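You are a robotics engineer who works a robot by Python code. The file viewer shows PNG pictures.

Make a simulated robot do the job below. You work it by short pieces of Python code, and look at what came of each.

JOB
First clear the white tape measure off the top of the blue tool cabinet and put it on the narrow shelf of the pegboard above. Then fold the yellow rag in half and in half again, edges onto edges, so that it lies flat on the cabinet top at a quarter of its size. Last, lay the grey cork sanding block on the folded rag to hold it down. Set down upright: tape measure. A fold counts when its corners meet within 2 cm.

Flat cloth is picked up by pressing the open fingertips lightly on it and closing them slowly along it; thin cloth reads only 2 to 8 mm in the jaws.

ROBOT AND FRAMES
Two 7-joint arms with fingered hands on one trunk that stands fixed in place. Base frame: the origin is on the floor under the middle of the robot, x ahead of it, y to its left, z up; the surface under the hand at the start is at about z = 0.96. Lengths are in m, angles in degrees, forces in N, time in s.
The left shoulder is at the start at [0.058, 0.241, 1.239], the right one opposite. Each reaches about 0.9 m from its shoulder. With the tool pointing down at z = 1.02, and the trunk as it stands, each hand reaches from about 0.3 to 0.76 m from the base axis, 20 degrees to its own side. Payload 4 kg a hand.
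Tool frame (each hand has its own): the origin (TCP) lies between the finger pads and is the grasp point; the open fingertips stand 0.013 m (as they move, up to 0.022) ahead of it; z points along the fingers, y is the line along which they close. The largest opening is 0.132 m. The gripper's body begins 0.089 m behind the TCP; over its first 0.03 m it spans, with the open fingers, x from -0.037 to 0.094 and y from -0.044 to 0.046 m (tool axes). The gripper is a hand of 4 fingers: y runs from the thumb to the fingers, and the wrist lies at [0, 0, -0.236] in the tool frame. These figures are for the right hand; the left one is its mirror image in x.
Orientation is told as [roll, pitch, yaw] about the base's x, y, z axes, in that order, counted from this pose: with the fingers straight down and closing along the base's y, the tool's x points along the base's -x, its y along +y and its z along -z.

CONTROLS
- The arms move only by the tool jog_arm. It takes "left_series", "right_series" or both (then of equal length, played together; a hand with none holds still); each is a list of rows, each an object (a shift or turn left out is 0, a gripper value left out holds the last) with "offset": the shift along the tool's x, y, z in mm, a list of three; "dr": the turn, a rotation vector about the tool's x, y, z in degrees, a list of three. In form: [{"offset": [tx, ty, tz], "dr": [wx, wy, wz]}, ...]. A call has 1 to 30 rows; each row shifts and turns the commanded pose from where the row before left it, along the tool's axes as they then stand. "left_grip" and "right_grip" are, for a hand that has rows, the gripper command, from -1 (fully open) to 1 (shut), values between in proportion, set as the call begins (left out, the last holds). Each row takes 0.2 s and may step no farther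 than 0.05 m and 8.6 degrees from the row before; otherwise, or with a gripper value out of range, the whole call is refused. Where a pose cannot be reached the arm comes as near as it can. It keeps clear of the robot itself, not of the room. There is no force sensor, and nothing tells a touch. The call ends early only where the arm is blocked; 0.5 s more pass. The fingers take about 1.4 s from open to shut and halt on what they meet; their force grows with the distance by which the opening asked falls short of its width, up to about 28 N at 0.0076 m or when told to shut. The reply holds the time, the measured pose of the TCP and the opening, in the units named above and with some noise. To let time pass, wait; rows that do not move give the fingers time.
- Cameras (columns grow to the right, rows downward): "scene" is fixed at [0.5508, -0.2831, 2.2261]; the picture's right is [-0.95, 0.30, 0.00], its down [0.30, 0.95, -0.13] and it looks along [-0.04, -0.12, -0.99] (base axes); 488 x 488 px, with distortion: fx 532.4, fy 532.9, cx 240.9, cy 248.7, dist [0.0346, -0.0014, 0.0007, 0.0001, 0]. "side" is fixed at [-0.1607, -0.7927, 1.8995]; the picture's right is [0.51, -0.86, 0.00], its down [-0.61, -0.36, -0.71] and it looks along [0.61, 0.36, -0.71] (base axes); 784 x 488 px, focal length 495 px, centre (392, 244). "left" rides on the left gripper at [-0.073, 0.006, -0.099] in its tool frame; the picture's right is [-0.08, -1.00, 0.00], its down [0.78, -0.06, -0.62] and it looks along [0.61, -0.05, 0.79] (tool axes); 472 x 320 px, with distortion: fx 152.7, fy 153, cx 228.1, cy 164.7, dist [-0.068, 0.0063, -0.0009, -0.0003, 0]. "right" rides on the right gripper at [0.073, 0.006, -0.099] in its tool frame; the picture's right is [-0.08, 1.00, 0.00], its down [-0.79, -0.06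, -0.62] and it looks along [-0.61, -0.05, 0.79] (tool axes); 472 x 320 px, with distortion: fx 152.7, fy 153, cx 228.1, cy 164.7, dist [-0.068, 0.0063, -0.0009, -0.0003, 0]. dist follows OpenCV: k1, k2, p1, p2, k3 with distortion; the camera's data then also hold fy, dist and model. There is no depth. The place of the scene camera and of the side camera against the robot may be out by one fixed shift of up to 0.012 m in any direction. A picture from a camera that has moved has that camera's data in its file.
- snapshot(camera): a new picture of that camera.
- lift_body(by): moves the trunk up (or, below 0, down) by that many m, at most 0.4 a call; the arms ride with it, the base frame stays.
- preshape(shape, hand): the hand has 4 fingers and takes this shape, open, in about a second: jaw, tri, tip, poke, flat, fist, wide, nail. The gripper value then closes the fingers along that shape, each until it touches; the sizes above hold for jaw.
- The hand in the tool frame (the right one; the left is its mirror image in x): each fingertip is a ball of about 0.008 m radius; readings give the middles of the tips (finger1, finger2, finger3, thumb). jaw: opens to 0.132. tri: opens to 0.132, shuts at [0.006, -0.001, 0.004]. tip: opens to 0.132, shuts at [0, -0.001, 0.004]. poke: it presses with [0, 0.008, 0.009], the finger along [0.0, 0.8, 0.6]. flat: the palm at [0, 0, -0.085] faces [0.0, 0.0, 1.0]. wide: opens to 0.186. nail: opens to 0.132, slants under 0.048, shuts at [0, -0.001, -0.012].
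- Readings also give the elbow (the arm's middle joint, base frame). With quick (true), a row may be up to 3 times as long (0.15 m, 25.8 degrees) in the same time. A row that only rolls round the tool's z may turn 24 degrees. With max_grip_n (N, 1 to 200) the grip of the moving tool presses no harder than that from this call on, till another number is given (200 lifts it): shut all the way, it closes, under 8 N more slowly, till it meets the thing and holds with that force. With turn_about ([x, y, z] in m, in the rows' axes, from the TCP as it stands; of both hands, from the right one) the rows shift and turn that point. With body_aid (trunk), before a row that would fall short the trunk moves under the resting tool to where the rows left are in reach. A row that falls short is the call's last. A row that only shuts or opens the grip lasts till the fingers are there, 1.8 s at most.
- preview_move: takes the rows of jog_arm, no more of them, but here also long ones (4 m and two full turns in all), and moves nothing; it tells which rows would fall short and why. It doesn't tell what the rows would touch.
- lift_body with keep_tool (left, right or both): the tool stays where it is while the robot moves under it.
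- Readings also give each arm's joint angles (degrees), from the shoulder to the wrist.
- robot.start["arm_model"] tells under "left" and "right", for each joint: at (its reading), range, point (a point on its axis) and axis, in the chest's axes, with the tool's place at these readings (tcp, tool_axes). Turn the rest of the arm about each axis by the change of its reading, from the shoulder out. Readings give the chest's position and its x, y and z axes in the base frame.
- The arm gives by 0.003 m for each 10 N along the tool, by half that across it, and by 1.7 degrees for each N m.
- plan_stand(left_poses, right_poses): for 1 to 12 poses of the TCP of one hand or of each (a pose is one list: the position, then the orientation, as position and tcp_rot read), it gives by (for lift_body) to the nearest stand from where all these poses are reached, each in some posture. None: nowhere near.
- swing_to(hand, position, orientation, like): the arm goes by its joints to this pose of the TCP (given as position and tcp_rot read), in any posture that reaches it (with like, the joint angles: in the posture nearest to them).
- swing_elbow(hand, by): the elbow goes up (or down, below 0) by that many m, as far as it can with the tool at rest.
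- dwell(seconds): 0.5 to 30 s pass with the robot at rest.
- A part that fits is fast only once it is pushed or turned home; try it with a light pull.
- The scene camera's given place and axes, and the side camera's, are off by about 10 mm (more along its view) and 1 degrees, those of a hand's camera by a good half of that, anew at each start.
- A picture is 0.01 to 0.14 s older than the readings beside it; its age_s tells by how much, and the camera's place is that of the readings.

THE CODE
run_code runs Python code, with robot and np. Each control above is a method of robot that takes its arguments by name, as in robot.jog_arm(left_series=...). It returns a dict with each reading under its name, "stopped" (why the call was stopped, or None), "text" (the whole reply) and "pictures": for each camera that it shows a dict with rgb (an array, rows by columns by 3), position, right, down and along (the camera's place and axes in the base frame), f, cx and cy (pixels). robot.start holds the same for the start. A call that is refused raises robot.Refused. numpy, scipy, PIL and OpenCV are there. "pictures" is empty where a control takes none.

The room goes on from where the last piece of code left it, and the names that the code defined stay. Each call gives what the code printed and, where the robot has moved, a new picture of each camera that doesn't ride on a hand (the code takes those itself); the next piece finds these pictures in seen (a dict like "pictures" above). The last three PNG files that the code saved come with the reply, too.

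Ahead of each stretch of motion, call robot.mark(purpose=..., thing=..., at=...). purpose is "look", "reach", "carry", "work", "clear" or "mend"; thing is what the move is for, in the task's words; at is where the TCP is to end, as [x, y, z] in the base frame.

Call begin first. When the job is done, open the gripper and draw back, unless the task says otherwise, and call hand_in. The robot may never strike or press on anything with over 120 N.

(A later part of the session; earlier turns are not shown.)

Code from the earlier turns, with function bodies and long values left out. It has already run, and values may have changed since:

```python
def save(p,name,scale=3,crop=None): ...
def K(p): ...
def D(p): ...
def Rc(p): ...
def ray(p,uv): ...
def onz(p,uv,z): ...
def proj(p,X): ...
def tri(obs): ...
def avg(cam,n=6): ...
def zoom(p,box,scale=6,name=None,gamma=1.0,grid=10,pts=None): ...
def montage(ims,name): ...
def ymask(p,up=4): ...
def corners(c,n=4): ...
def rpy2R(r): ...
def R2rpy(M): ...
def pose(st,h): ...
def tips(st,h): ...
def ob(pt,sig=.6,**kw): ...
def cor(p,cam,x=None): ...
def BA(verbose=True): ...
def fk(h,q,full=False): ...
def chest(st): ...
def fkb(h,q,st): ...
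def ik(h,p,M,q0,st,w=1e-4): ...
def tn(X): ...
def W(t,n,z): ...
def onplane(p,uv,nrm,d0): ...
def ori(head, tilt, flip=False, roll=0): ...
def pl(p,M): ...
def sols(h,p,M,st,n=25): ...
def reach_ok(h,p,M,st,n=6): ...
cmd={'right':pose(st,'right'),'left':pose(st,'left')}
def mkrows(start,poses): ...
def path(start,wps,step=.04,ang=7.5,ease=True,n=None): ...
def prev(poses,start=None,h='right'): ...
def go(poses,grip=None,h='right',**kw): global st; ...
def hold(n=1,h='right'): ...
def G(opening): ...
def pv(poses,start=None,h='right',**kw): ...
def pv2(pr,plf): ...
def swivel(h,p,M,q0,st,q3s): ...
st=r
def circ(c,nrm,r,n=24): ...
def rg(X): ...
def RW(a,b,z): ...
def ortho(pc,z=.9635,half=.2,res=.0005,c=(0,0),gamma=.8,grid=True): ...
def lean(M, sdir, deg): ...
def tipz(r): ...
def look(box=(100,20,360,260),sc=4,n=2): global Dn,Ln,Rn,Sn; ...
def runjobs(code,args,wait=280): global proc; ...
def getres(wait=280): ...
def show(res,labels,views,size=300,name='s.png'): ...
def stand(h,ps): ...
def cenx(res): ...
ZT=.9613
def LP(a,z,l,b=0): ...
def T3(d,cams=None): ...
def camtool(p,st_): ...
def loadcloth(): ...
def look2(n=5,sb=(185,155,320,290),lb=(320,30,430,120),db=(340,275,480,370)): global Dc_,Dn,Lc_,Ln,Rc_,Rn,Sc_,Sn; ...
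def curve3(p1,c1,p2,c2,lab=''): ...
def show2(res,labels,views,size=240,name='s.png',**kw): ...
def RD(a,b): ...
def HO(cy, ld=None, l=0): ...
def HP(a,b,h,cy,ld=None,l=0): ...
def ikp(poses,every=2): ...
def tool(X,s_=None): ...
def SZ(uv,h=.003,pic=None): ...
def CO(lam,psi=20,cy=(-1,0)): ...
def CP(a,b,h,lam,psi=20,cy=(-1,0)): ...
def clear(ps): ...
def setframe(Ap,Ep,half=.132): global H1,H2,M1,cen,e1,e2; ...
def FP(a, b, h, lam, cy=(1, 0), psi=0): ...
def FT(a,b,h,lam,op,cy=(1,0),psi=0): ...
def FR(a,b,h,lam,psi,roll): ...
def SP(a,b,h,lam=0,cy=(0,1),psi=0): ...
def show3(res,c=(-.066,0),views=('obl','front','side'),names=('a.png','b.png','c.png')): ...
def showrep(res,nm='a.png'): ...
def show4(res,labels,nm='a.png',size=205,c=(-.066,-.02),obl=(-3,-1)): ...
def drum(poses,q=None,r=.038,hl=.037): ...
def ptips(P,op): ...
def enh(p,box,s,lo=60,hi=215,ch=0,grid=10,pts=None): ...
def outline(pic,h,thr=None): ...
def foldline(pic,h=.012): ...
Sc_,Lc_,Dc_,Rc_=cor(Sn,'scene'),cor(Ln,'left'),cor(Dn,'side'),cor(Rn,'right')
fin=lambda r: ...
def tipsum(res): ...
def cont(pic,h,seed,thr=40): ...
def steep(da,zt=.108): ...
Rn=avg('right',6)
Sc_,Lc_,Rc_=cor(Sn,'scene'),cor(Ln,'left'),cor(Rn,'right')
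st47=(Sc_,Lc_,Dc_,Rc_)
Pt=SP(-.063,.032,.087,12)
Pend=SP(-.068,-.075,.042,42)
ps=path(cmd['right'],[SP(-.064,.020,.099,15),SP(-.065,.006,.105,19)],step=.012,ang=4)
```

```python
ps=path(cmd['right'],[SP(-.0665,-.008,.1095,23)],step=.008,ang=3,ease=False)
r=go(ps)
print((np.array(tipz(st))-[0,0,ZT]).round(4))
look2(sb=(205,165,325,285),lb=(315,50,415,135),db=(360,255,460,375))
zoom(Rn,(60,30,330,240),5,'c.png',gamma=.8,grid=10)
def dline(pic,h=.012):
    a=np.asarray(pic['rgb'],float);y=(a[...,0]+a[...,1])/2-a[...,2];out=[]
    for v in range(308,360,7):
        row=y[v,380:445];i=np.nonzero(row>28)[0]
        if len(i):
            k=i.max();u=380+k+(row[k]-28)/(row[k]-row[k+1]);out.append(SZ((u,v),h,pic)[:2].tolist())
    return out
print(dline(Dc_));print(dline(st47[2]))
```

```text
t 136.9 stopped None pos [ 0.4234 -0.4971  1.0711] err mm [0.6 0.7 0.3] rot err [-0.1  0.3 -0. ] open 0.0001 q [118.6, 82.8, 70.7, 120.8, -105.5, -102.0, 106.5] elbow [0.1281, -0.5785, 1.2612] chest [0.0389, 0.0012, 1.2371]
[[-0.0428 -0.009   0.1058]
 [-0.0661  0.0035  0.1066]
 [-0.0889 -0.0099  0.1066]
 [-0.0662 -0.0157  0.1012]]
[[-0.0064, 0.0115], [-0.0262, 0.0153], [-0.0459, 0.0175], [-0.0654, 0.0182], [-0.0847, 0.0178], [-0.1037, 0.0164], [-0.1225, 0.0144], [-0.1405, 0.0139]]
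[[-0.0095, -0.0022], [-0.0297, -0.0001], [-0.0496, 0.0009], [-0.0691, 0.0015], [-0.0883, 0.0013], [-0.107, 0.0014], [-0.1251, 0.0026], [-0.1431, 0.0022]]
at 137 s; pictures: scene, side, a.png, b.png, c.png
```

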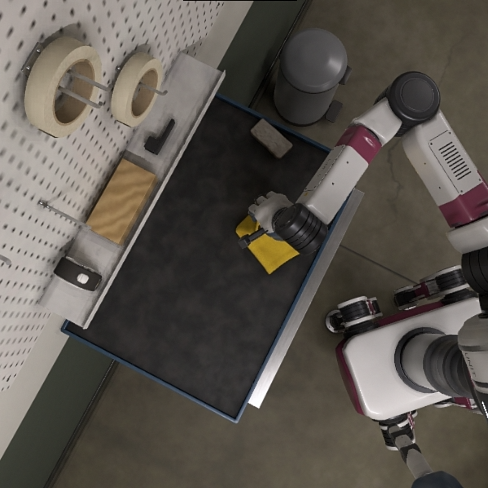

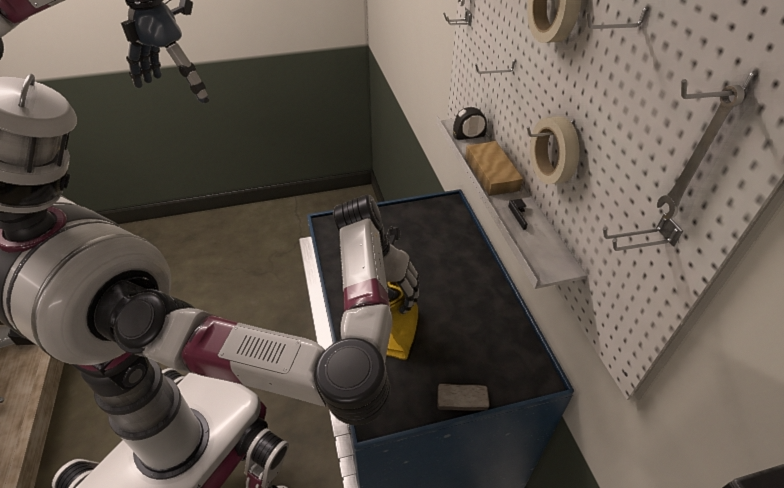

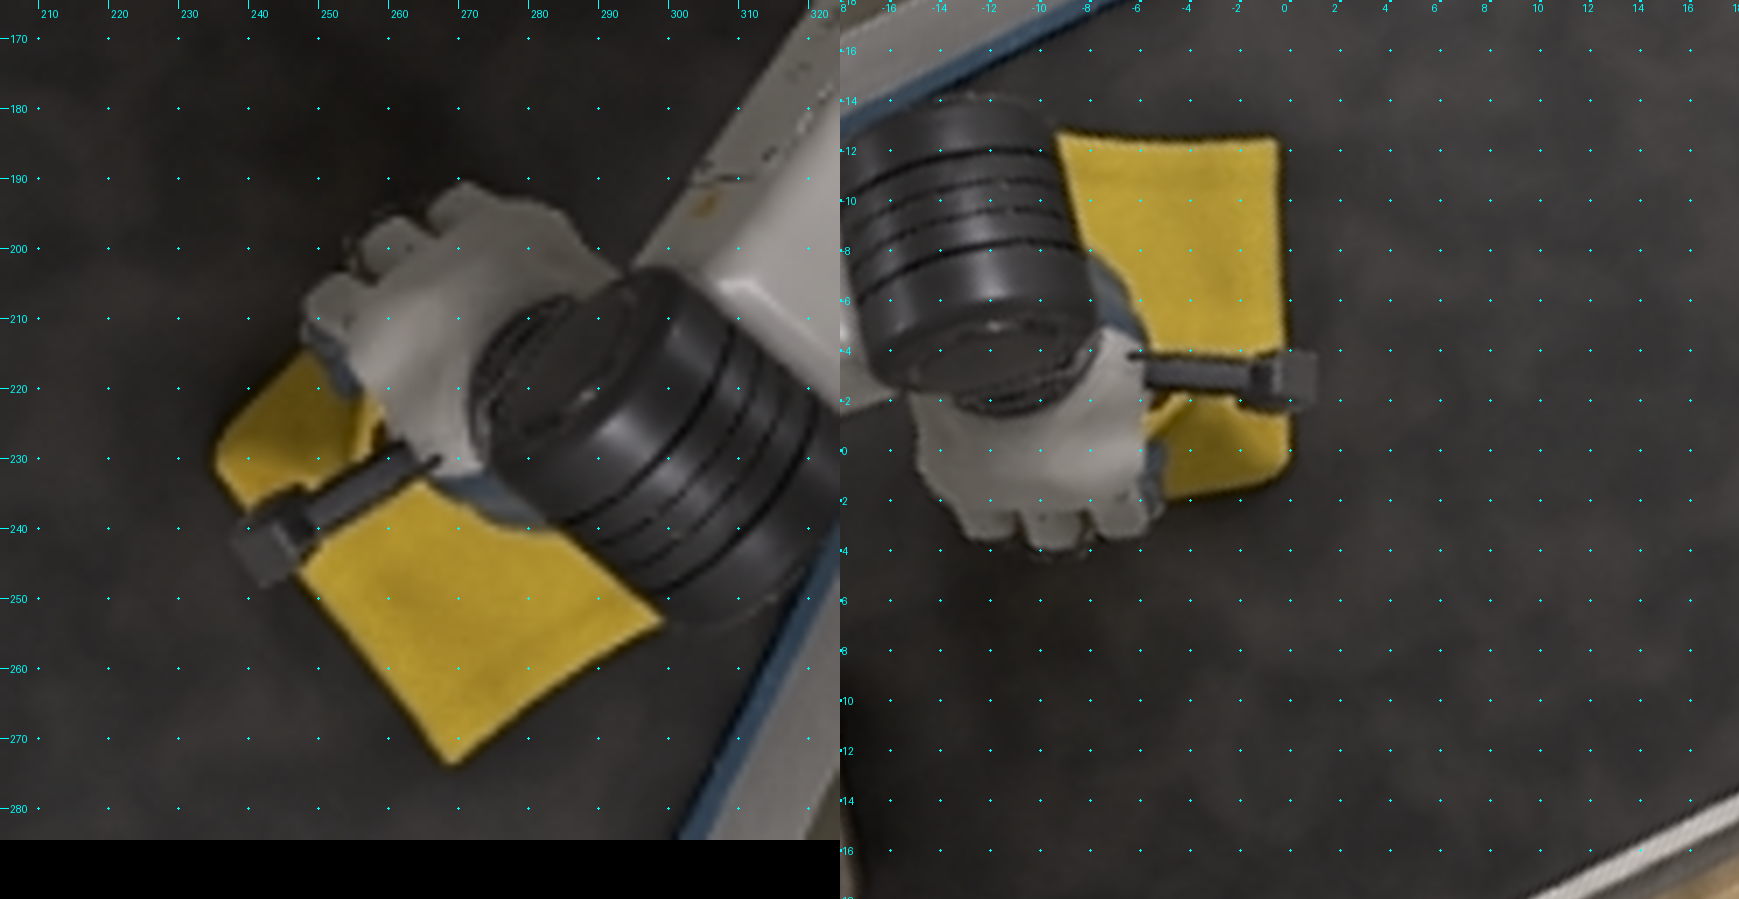

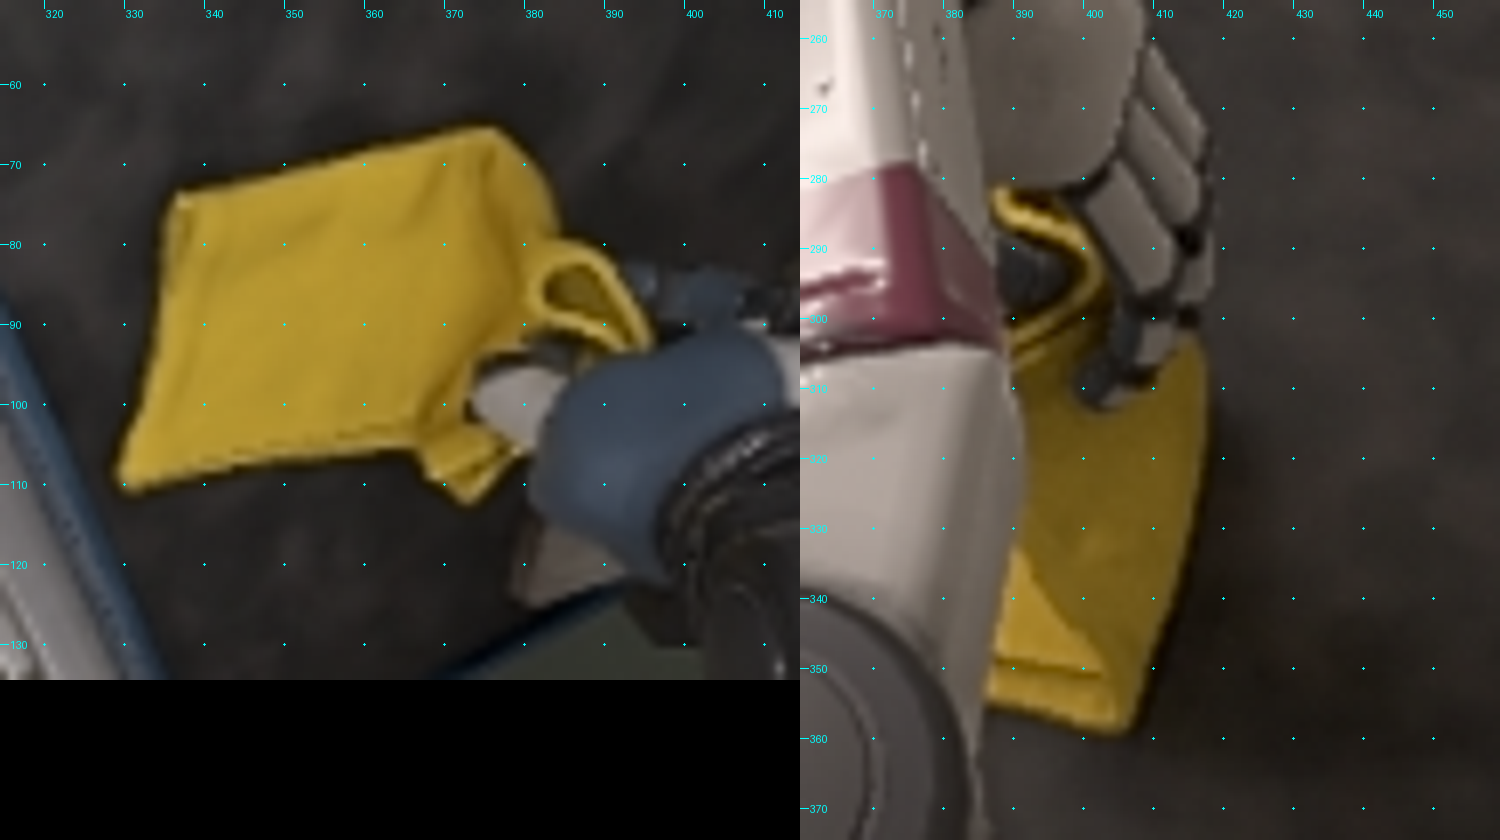

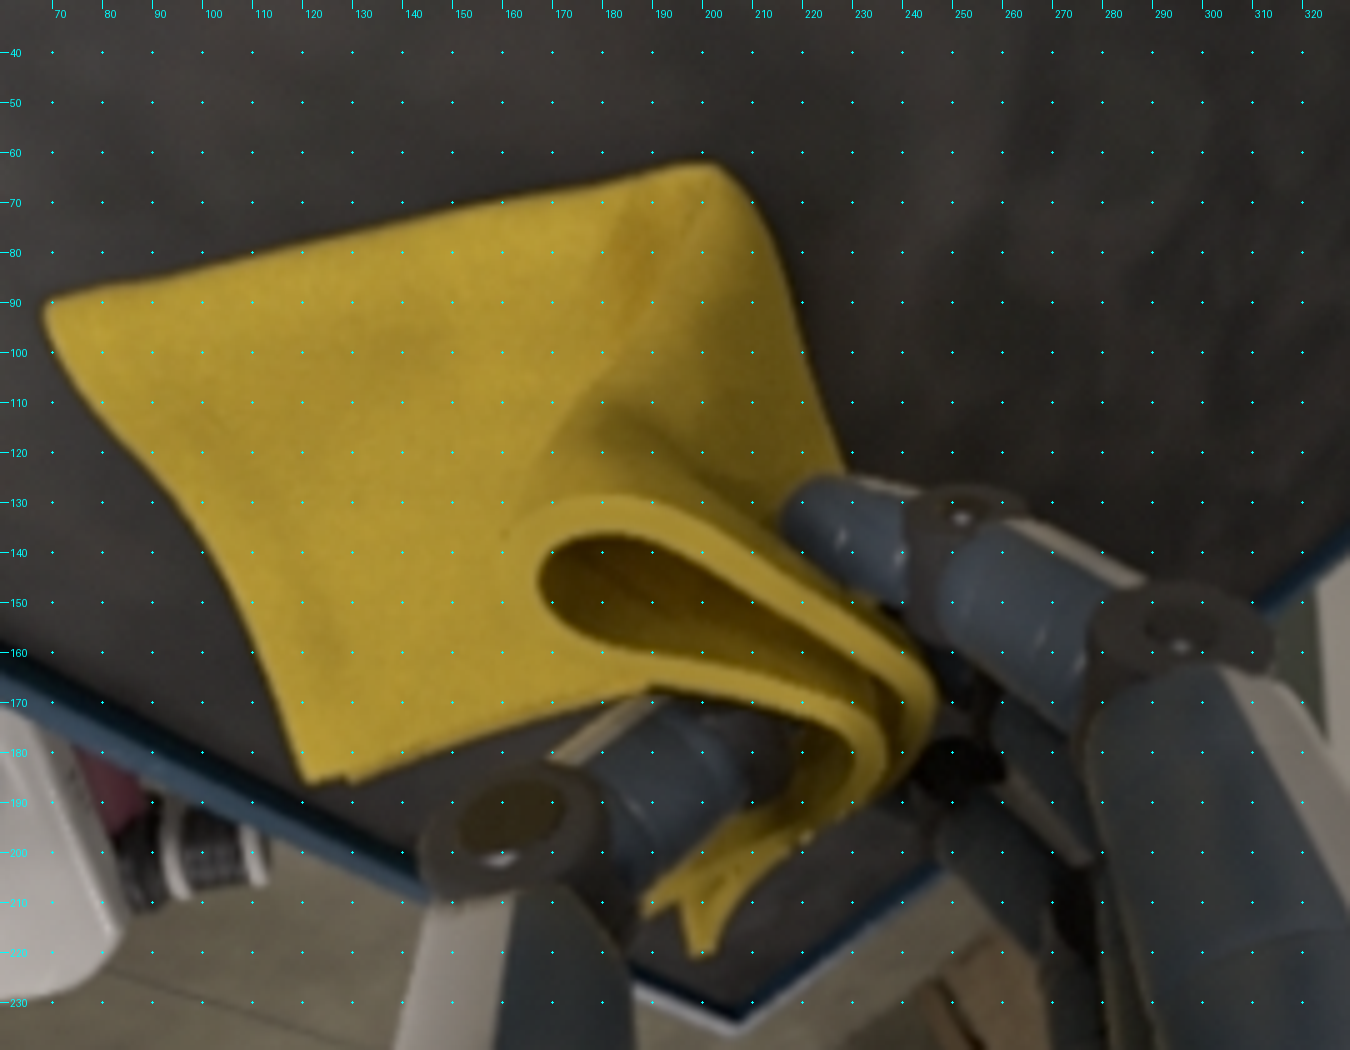

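```python
ps=path(cmd['right'],[SP(-.069,-.030,.105,28),SP(-.070,-.049,.092,33),SP(-.070,-.066,.071,38),SP(-.070,-.074,.054,40)],step=.016,ang=4.5)
print(len(ps),pv(ps))
r=go(ps)
print((np.array(tipz(st))-[0,0,ZT]).round(4))
look2(sb=(215,175,335,295),lb=(315,50,405,135),db=(330,265,450,375))
zoom(Rn,(60,30,330,240),5,'c.png',gamma=.8,grid=10)
print(foldline(st47[0]));print(foldline(Sc_))
```

```text
8 every row is in reach
t 138.9 stopped None pos [ 0.3988 -0.4361  1.0157] err mm [-0.4  0.   0.4] rot err [-0.  0. -0.] open 0.0001 q [106.3, 71.8, 65.2, 136.8, -122.8, -108.4, 134.7] elbow [0.1884, -0.5609, 1.2598] chest [0.0388, 0.0003, 1.238]
[[-0.0474 -0.0735  0.0505]
 [-0.0706 -0.0617  0.0549]
 [-0.0935 -0.0745  0.0508]
 [-0.0704 -0.0777  0.0451]]
[(-0.135, 0.0016), (-0.12, 0.0002), (-0.1, -0.0005), (-0.08, 0.0001), (-0.06, -0.0005), (-0.04, -0.0012), (-0.02, -0.0024), (-0.01, -0.0039)]
[(-0.135, 0.005), (-0.12, 0.005), (-0.1, 0.006), (-0.08, 0.0069), (-0.06, 0.0073), (-0.04, 0.0066), (-0.02, 0.0056), (-0.01, 0.0043)]
at 139 s; pictures: scene, side, a.png, b.png, c.png
```

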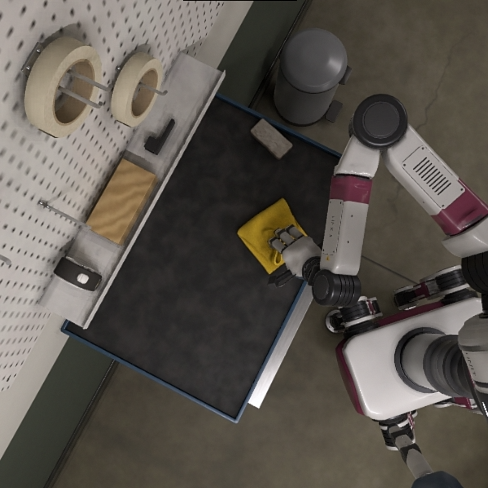

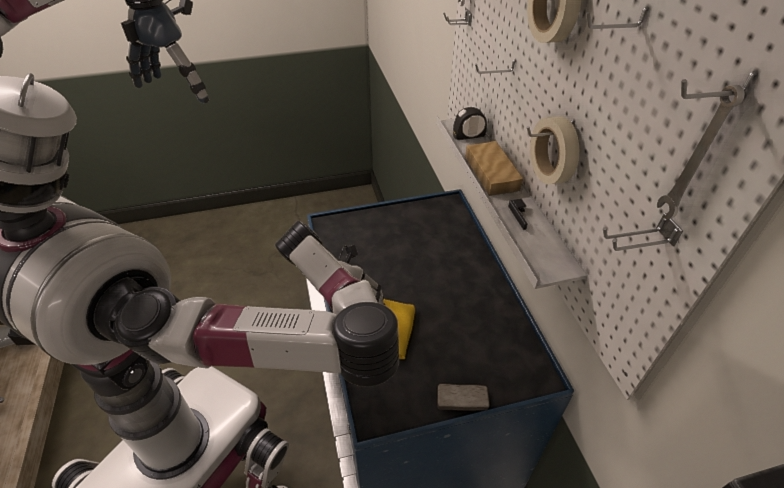

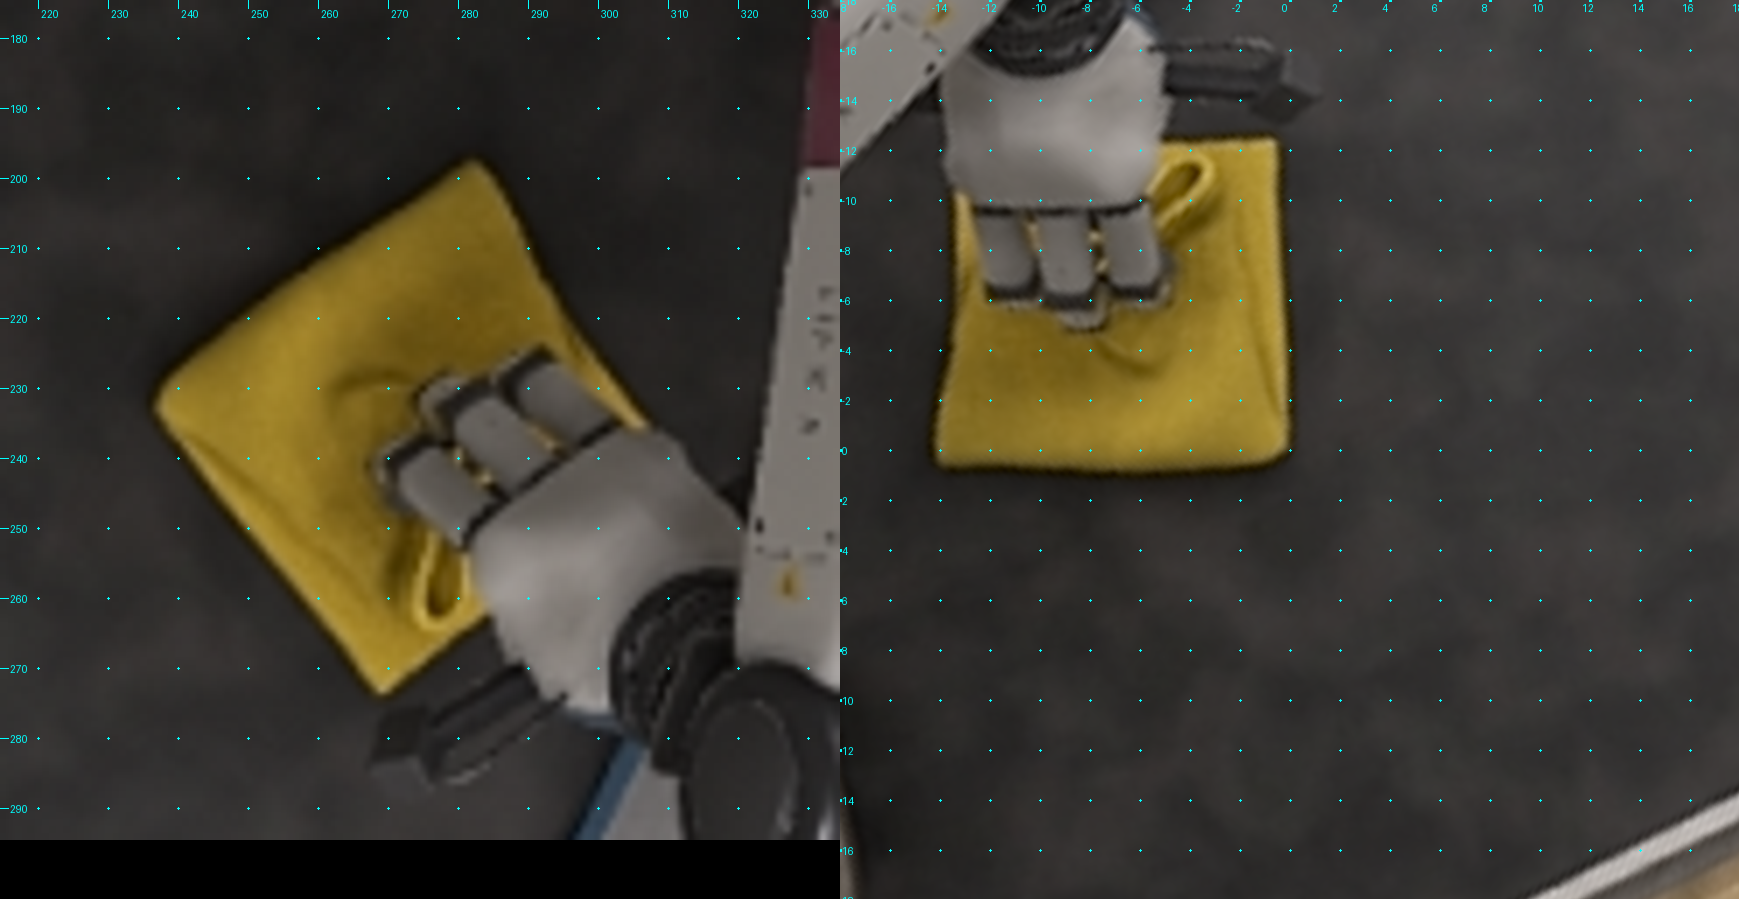

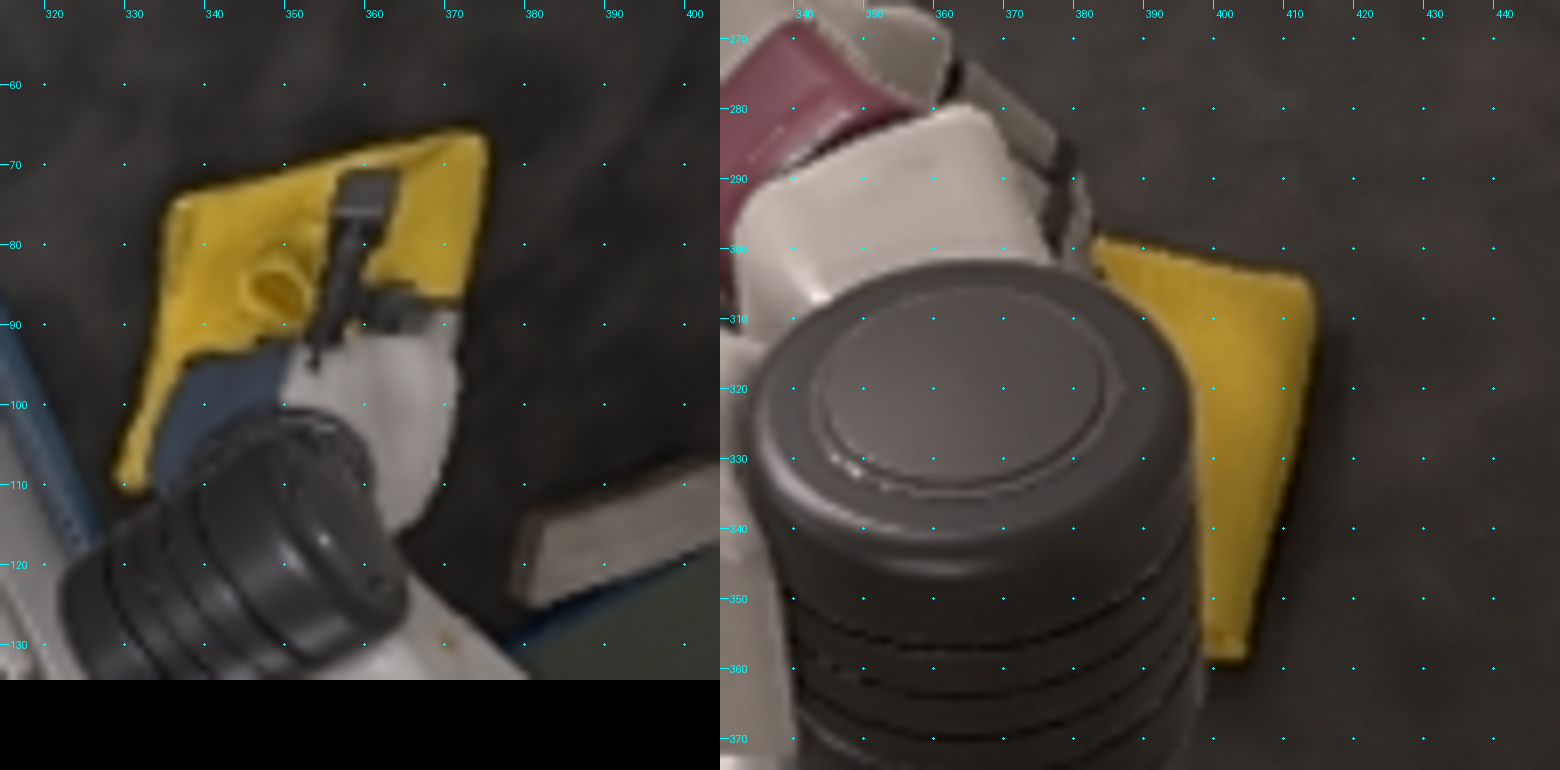

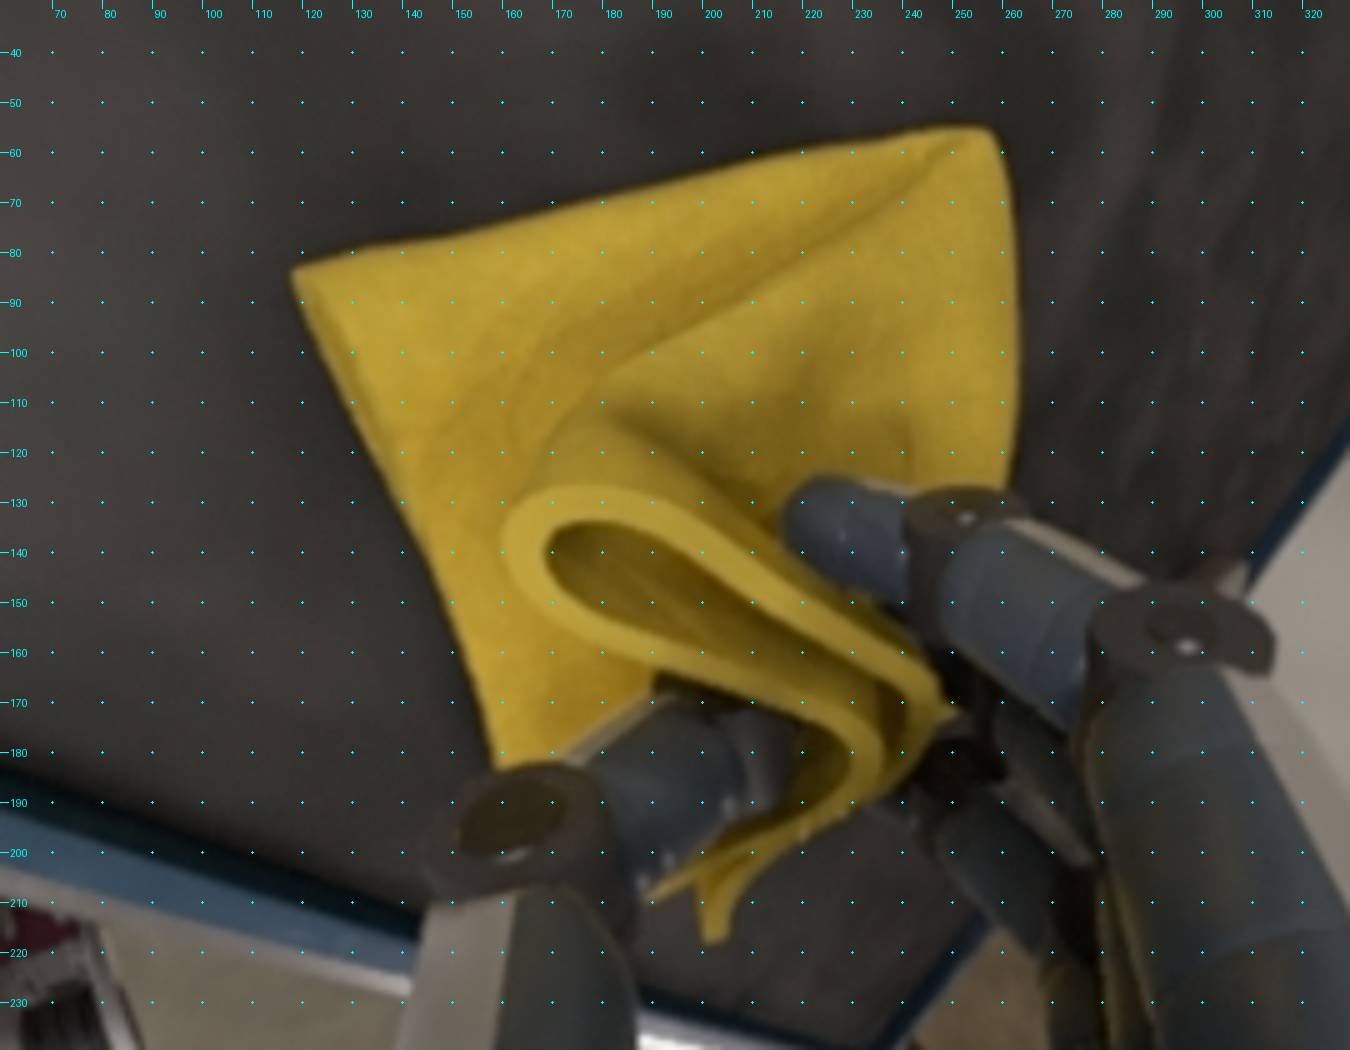

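```python
ps=[SP(-.071,-.078,.048,40.5),SP(-.0715,-.081,.044,41)]
r=go(ps)
print((np.array(tipz(st))-[0,0,ZT]).round(4))
Sx=cor(avg('scene',4),'scene');print(foldline(Sx))
Pc_=SP(-.071,-.15,.07,30)
robot.mark(purpose='clear',thing='yellow rag',at=[float(x) for x in Pc_[0]])
r=go([SP(-.0715,-.082,.045,40.5),SP(-.0715,-.083,.0455,40),SP(-.0715,-.084,.0455,39.5)],grip=G(.028))
print((np.array(tipz(st))-[0,0,ZT]).round(4))
look2(sb=(215,175,335,295),lb=(315,50,405,135),db=(330,265,450,375))
zoom(Rn,(60,30,330,240),5,'c.png',gamma=.8,grid=10)
print(foldline(Sc_))
```

```text
t 139.6 stopped None pos [ 0.3954 -0.4294  1.0054] err mm [-0.2  0.5  0.1] rot err [-0.   0.   0.1] open 0.0001 q [104.7, 70.0, 63.9, 137.6, -124.3, -108.7, 137.9] elbow [0.201, -0.5514, 1.2559] chest [0.0386, 0.0002, 1.238]
[[-0.0486 -0.0808  0.0402]
 [-0.0718 -0.0692  0.0448]
 [-0.0947 -0.0818  0.0405]
 [-0.0716 -0.085   0.0348]]
[(-0.135, 0.0055), (-0.12, 0.0048), (-0.1, 0.0055), (-0.08, 0.0061), (-0.06, 0.0058), (-0.04, 0.0048), (-0.02, 0.0032), (-0.01, 0.0026)]
t 140.7 stopped None pos [ 0.3943 -0.4274  1.007 ] err mm [-0.3 -0.3  0.2] rot err [-0.1 -0.  -0. ] open 0.028 q [105.2, 70.4, 64.6, 137.5, -122.7, -108.1, 137.4] elbow [0.1972, -0.5566, 1.259] chest [0.0387, 0.0003, 1.238]
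[[-0.0497 -0.0631  0.0555]
 [-0.0716 -0.0633  0.0563]
 [-0.0947 -0.0636  0.0554]
 [-0.0716 -0.1002  0.0274]]
[(-0.135, 0.0055), (-0.12, 0.005), (-0.1, 0.0059), (-0.08, 0.0064), (-0.06, 0.006), (-0.04, 0.0052), (-0.02, 0.0039), (-0.01, 0.0031)]
at 141 s; pictures: scene, side, a.png, b.png, c.png
```

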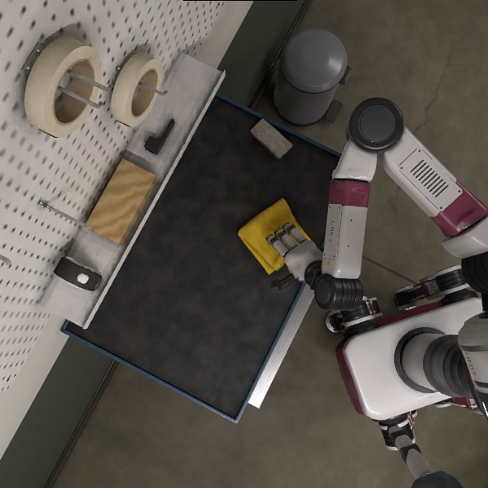

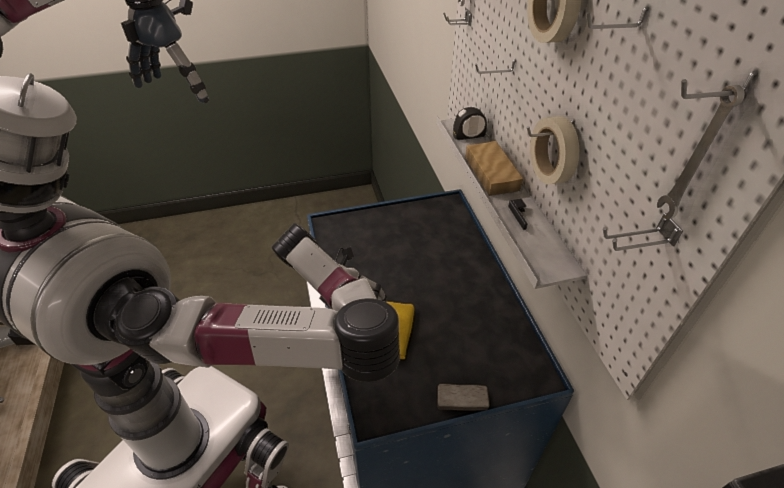

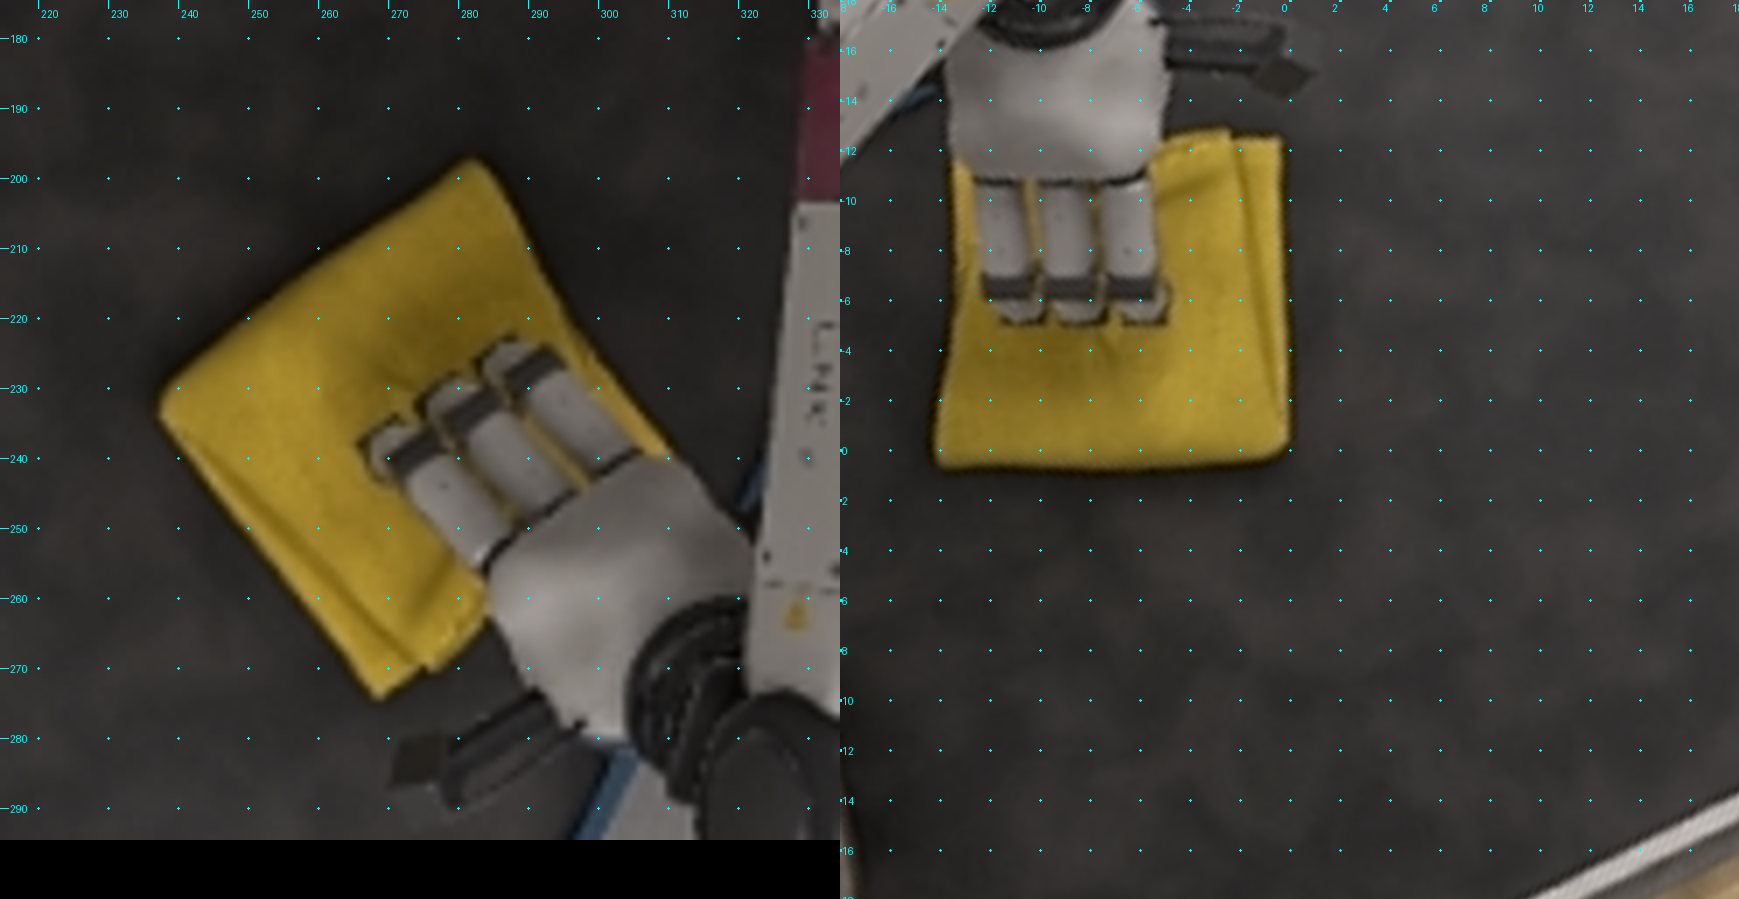

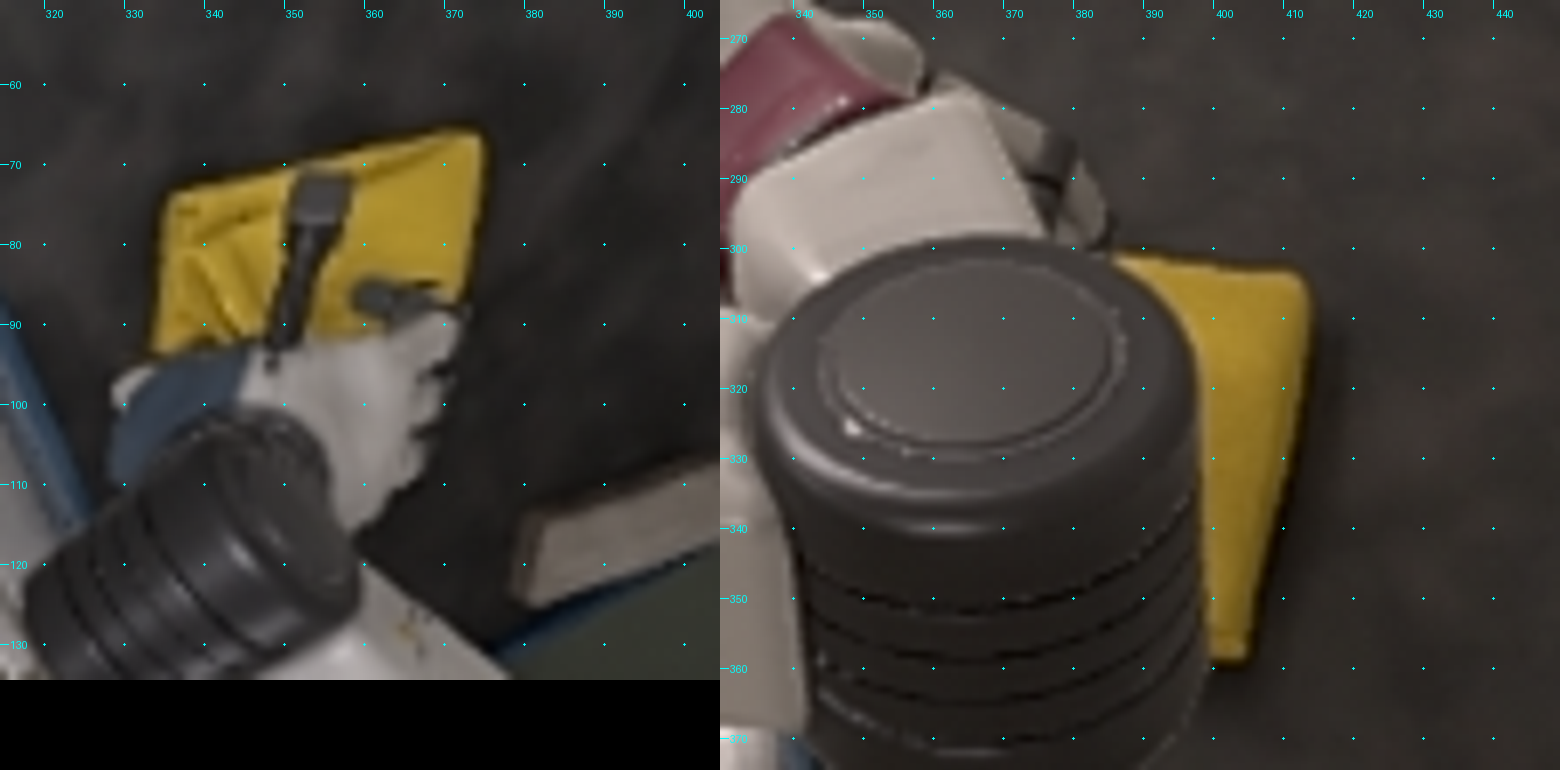

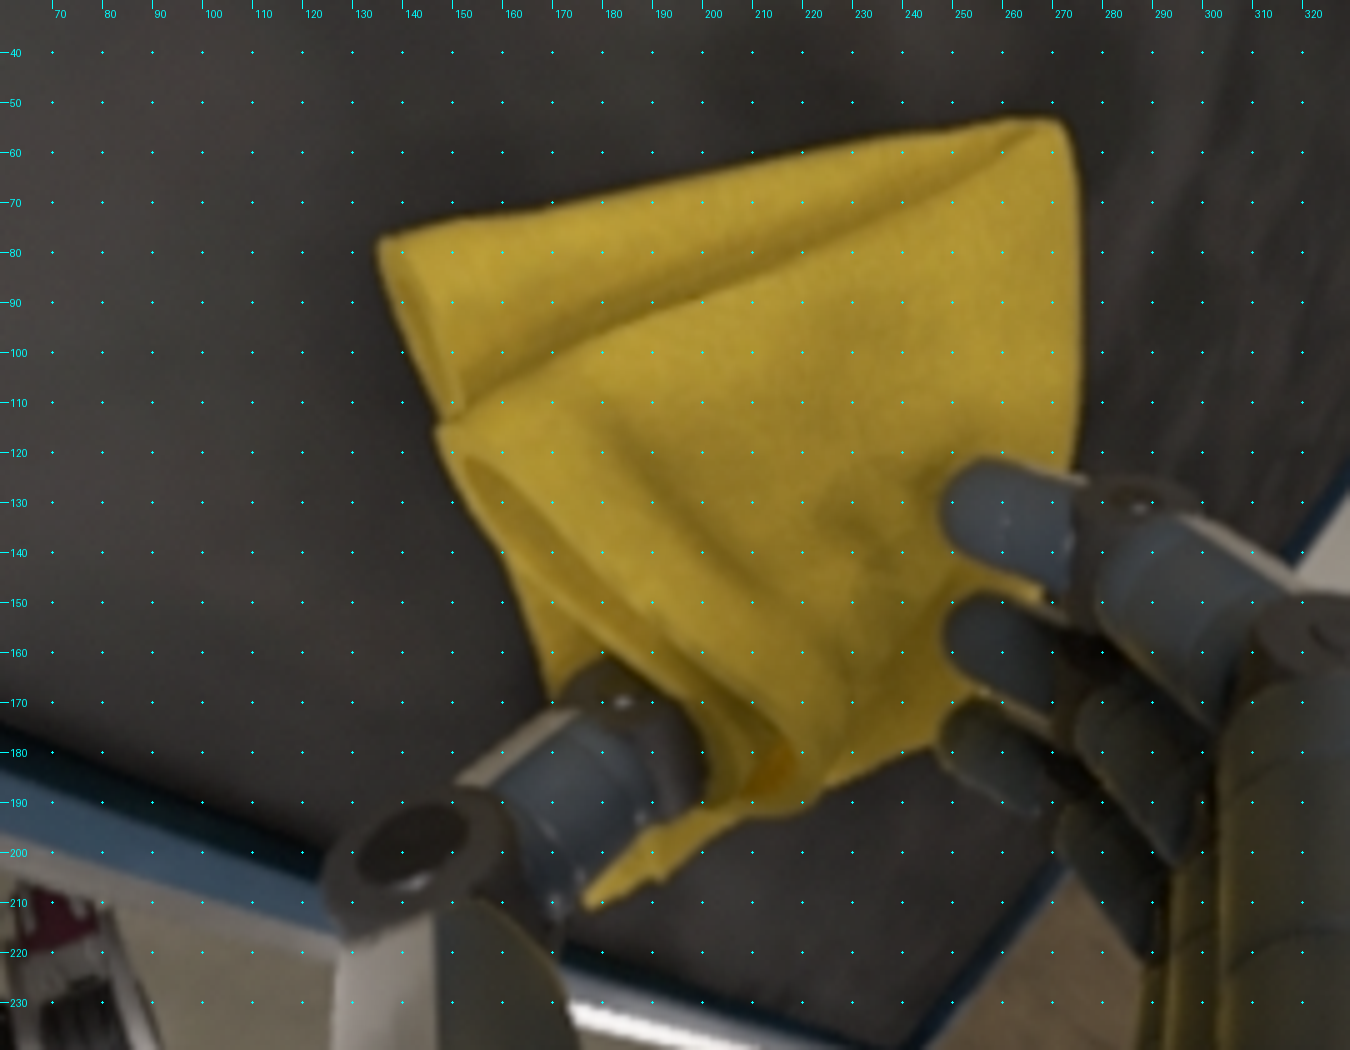

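```python
Rn=avg('right',8);Rc_=cor(Rn,'right');Ln=avg('left',8);Lc_=cor(Ln,'left');Sn=avg('scene',8);Sc_=cor(Sn,'scene')
pts=proj(Rc_,np.array([RW(-.135,-.127,ZT+.003),RW(-.128,-.1345,ZT+.008),RW(-.135,-.06,ZT+.003),RW(-.14,0,ZT+.003)]))
print(pts)
enh(Rn,(135,100,265,225),9,lo=40,hi=190,pts=pts).save('c.png')
montage([enh(Sn,(255,245,300,285),20,lo=60,hi=220),enh(Sn,(280,205,320,250),18,lo=60,hi=220)],'a.png')
enh(Ln,(325,62,378,100),22,lo=80,hi=220).save('b.png')
for uv in [(191,205),(177,211),(219,192)]:
    print(uv,[SZ(uv,h,Rc_).tolist() for h in(.006,.012,.02,.03)])
```

```text
[[183.90368342 205.29142855]
 [178.08516232 207.93425721]
 [229.09093683 177.05958399]
 [259.08780087 160.73045435]]
(191, 205) [[-0.1377, -0.1201, 0.006], [-0.1305, -0.1216, 0.012], [-0.121, -0.1236, 0.02], [-0.1092, -0.1261, 0.03]]
(177, 211) [[-0.1336, -0.1366, 0.006], [-0.1266, -0.1372, 0.012], [-0.1174, -0.1381, 0.02], [-0.1059, -0.1392, 0.03]]
(219, 192) [[-0.1459, -0.0807, 0.006], [-0.1383, -0.0842, 0.012], [-0.1283, -0.0889, 0.02], [-0.1157, -0.0947, 0.03]]
at 141 s; pictures: c.png, a.png, b.png
```

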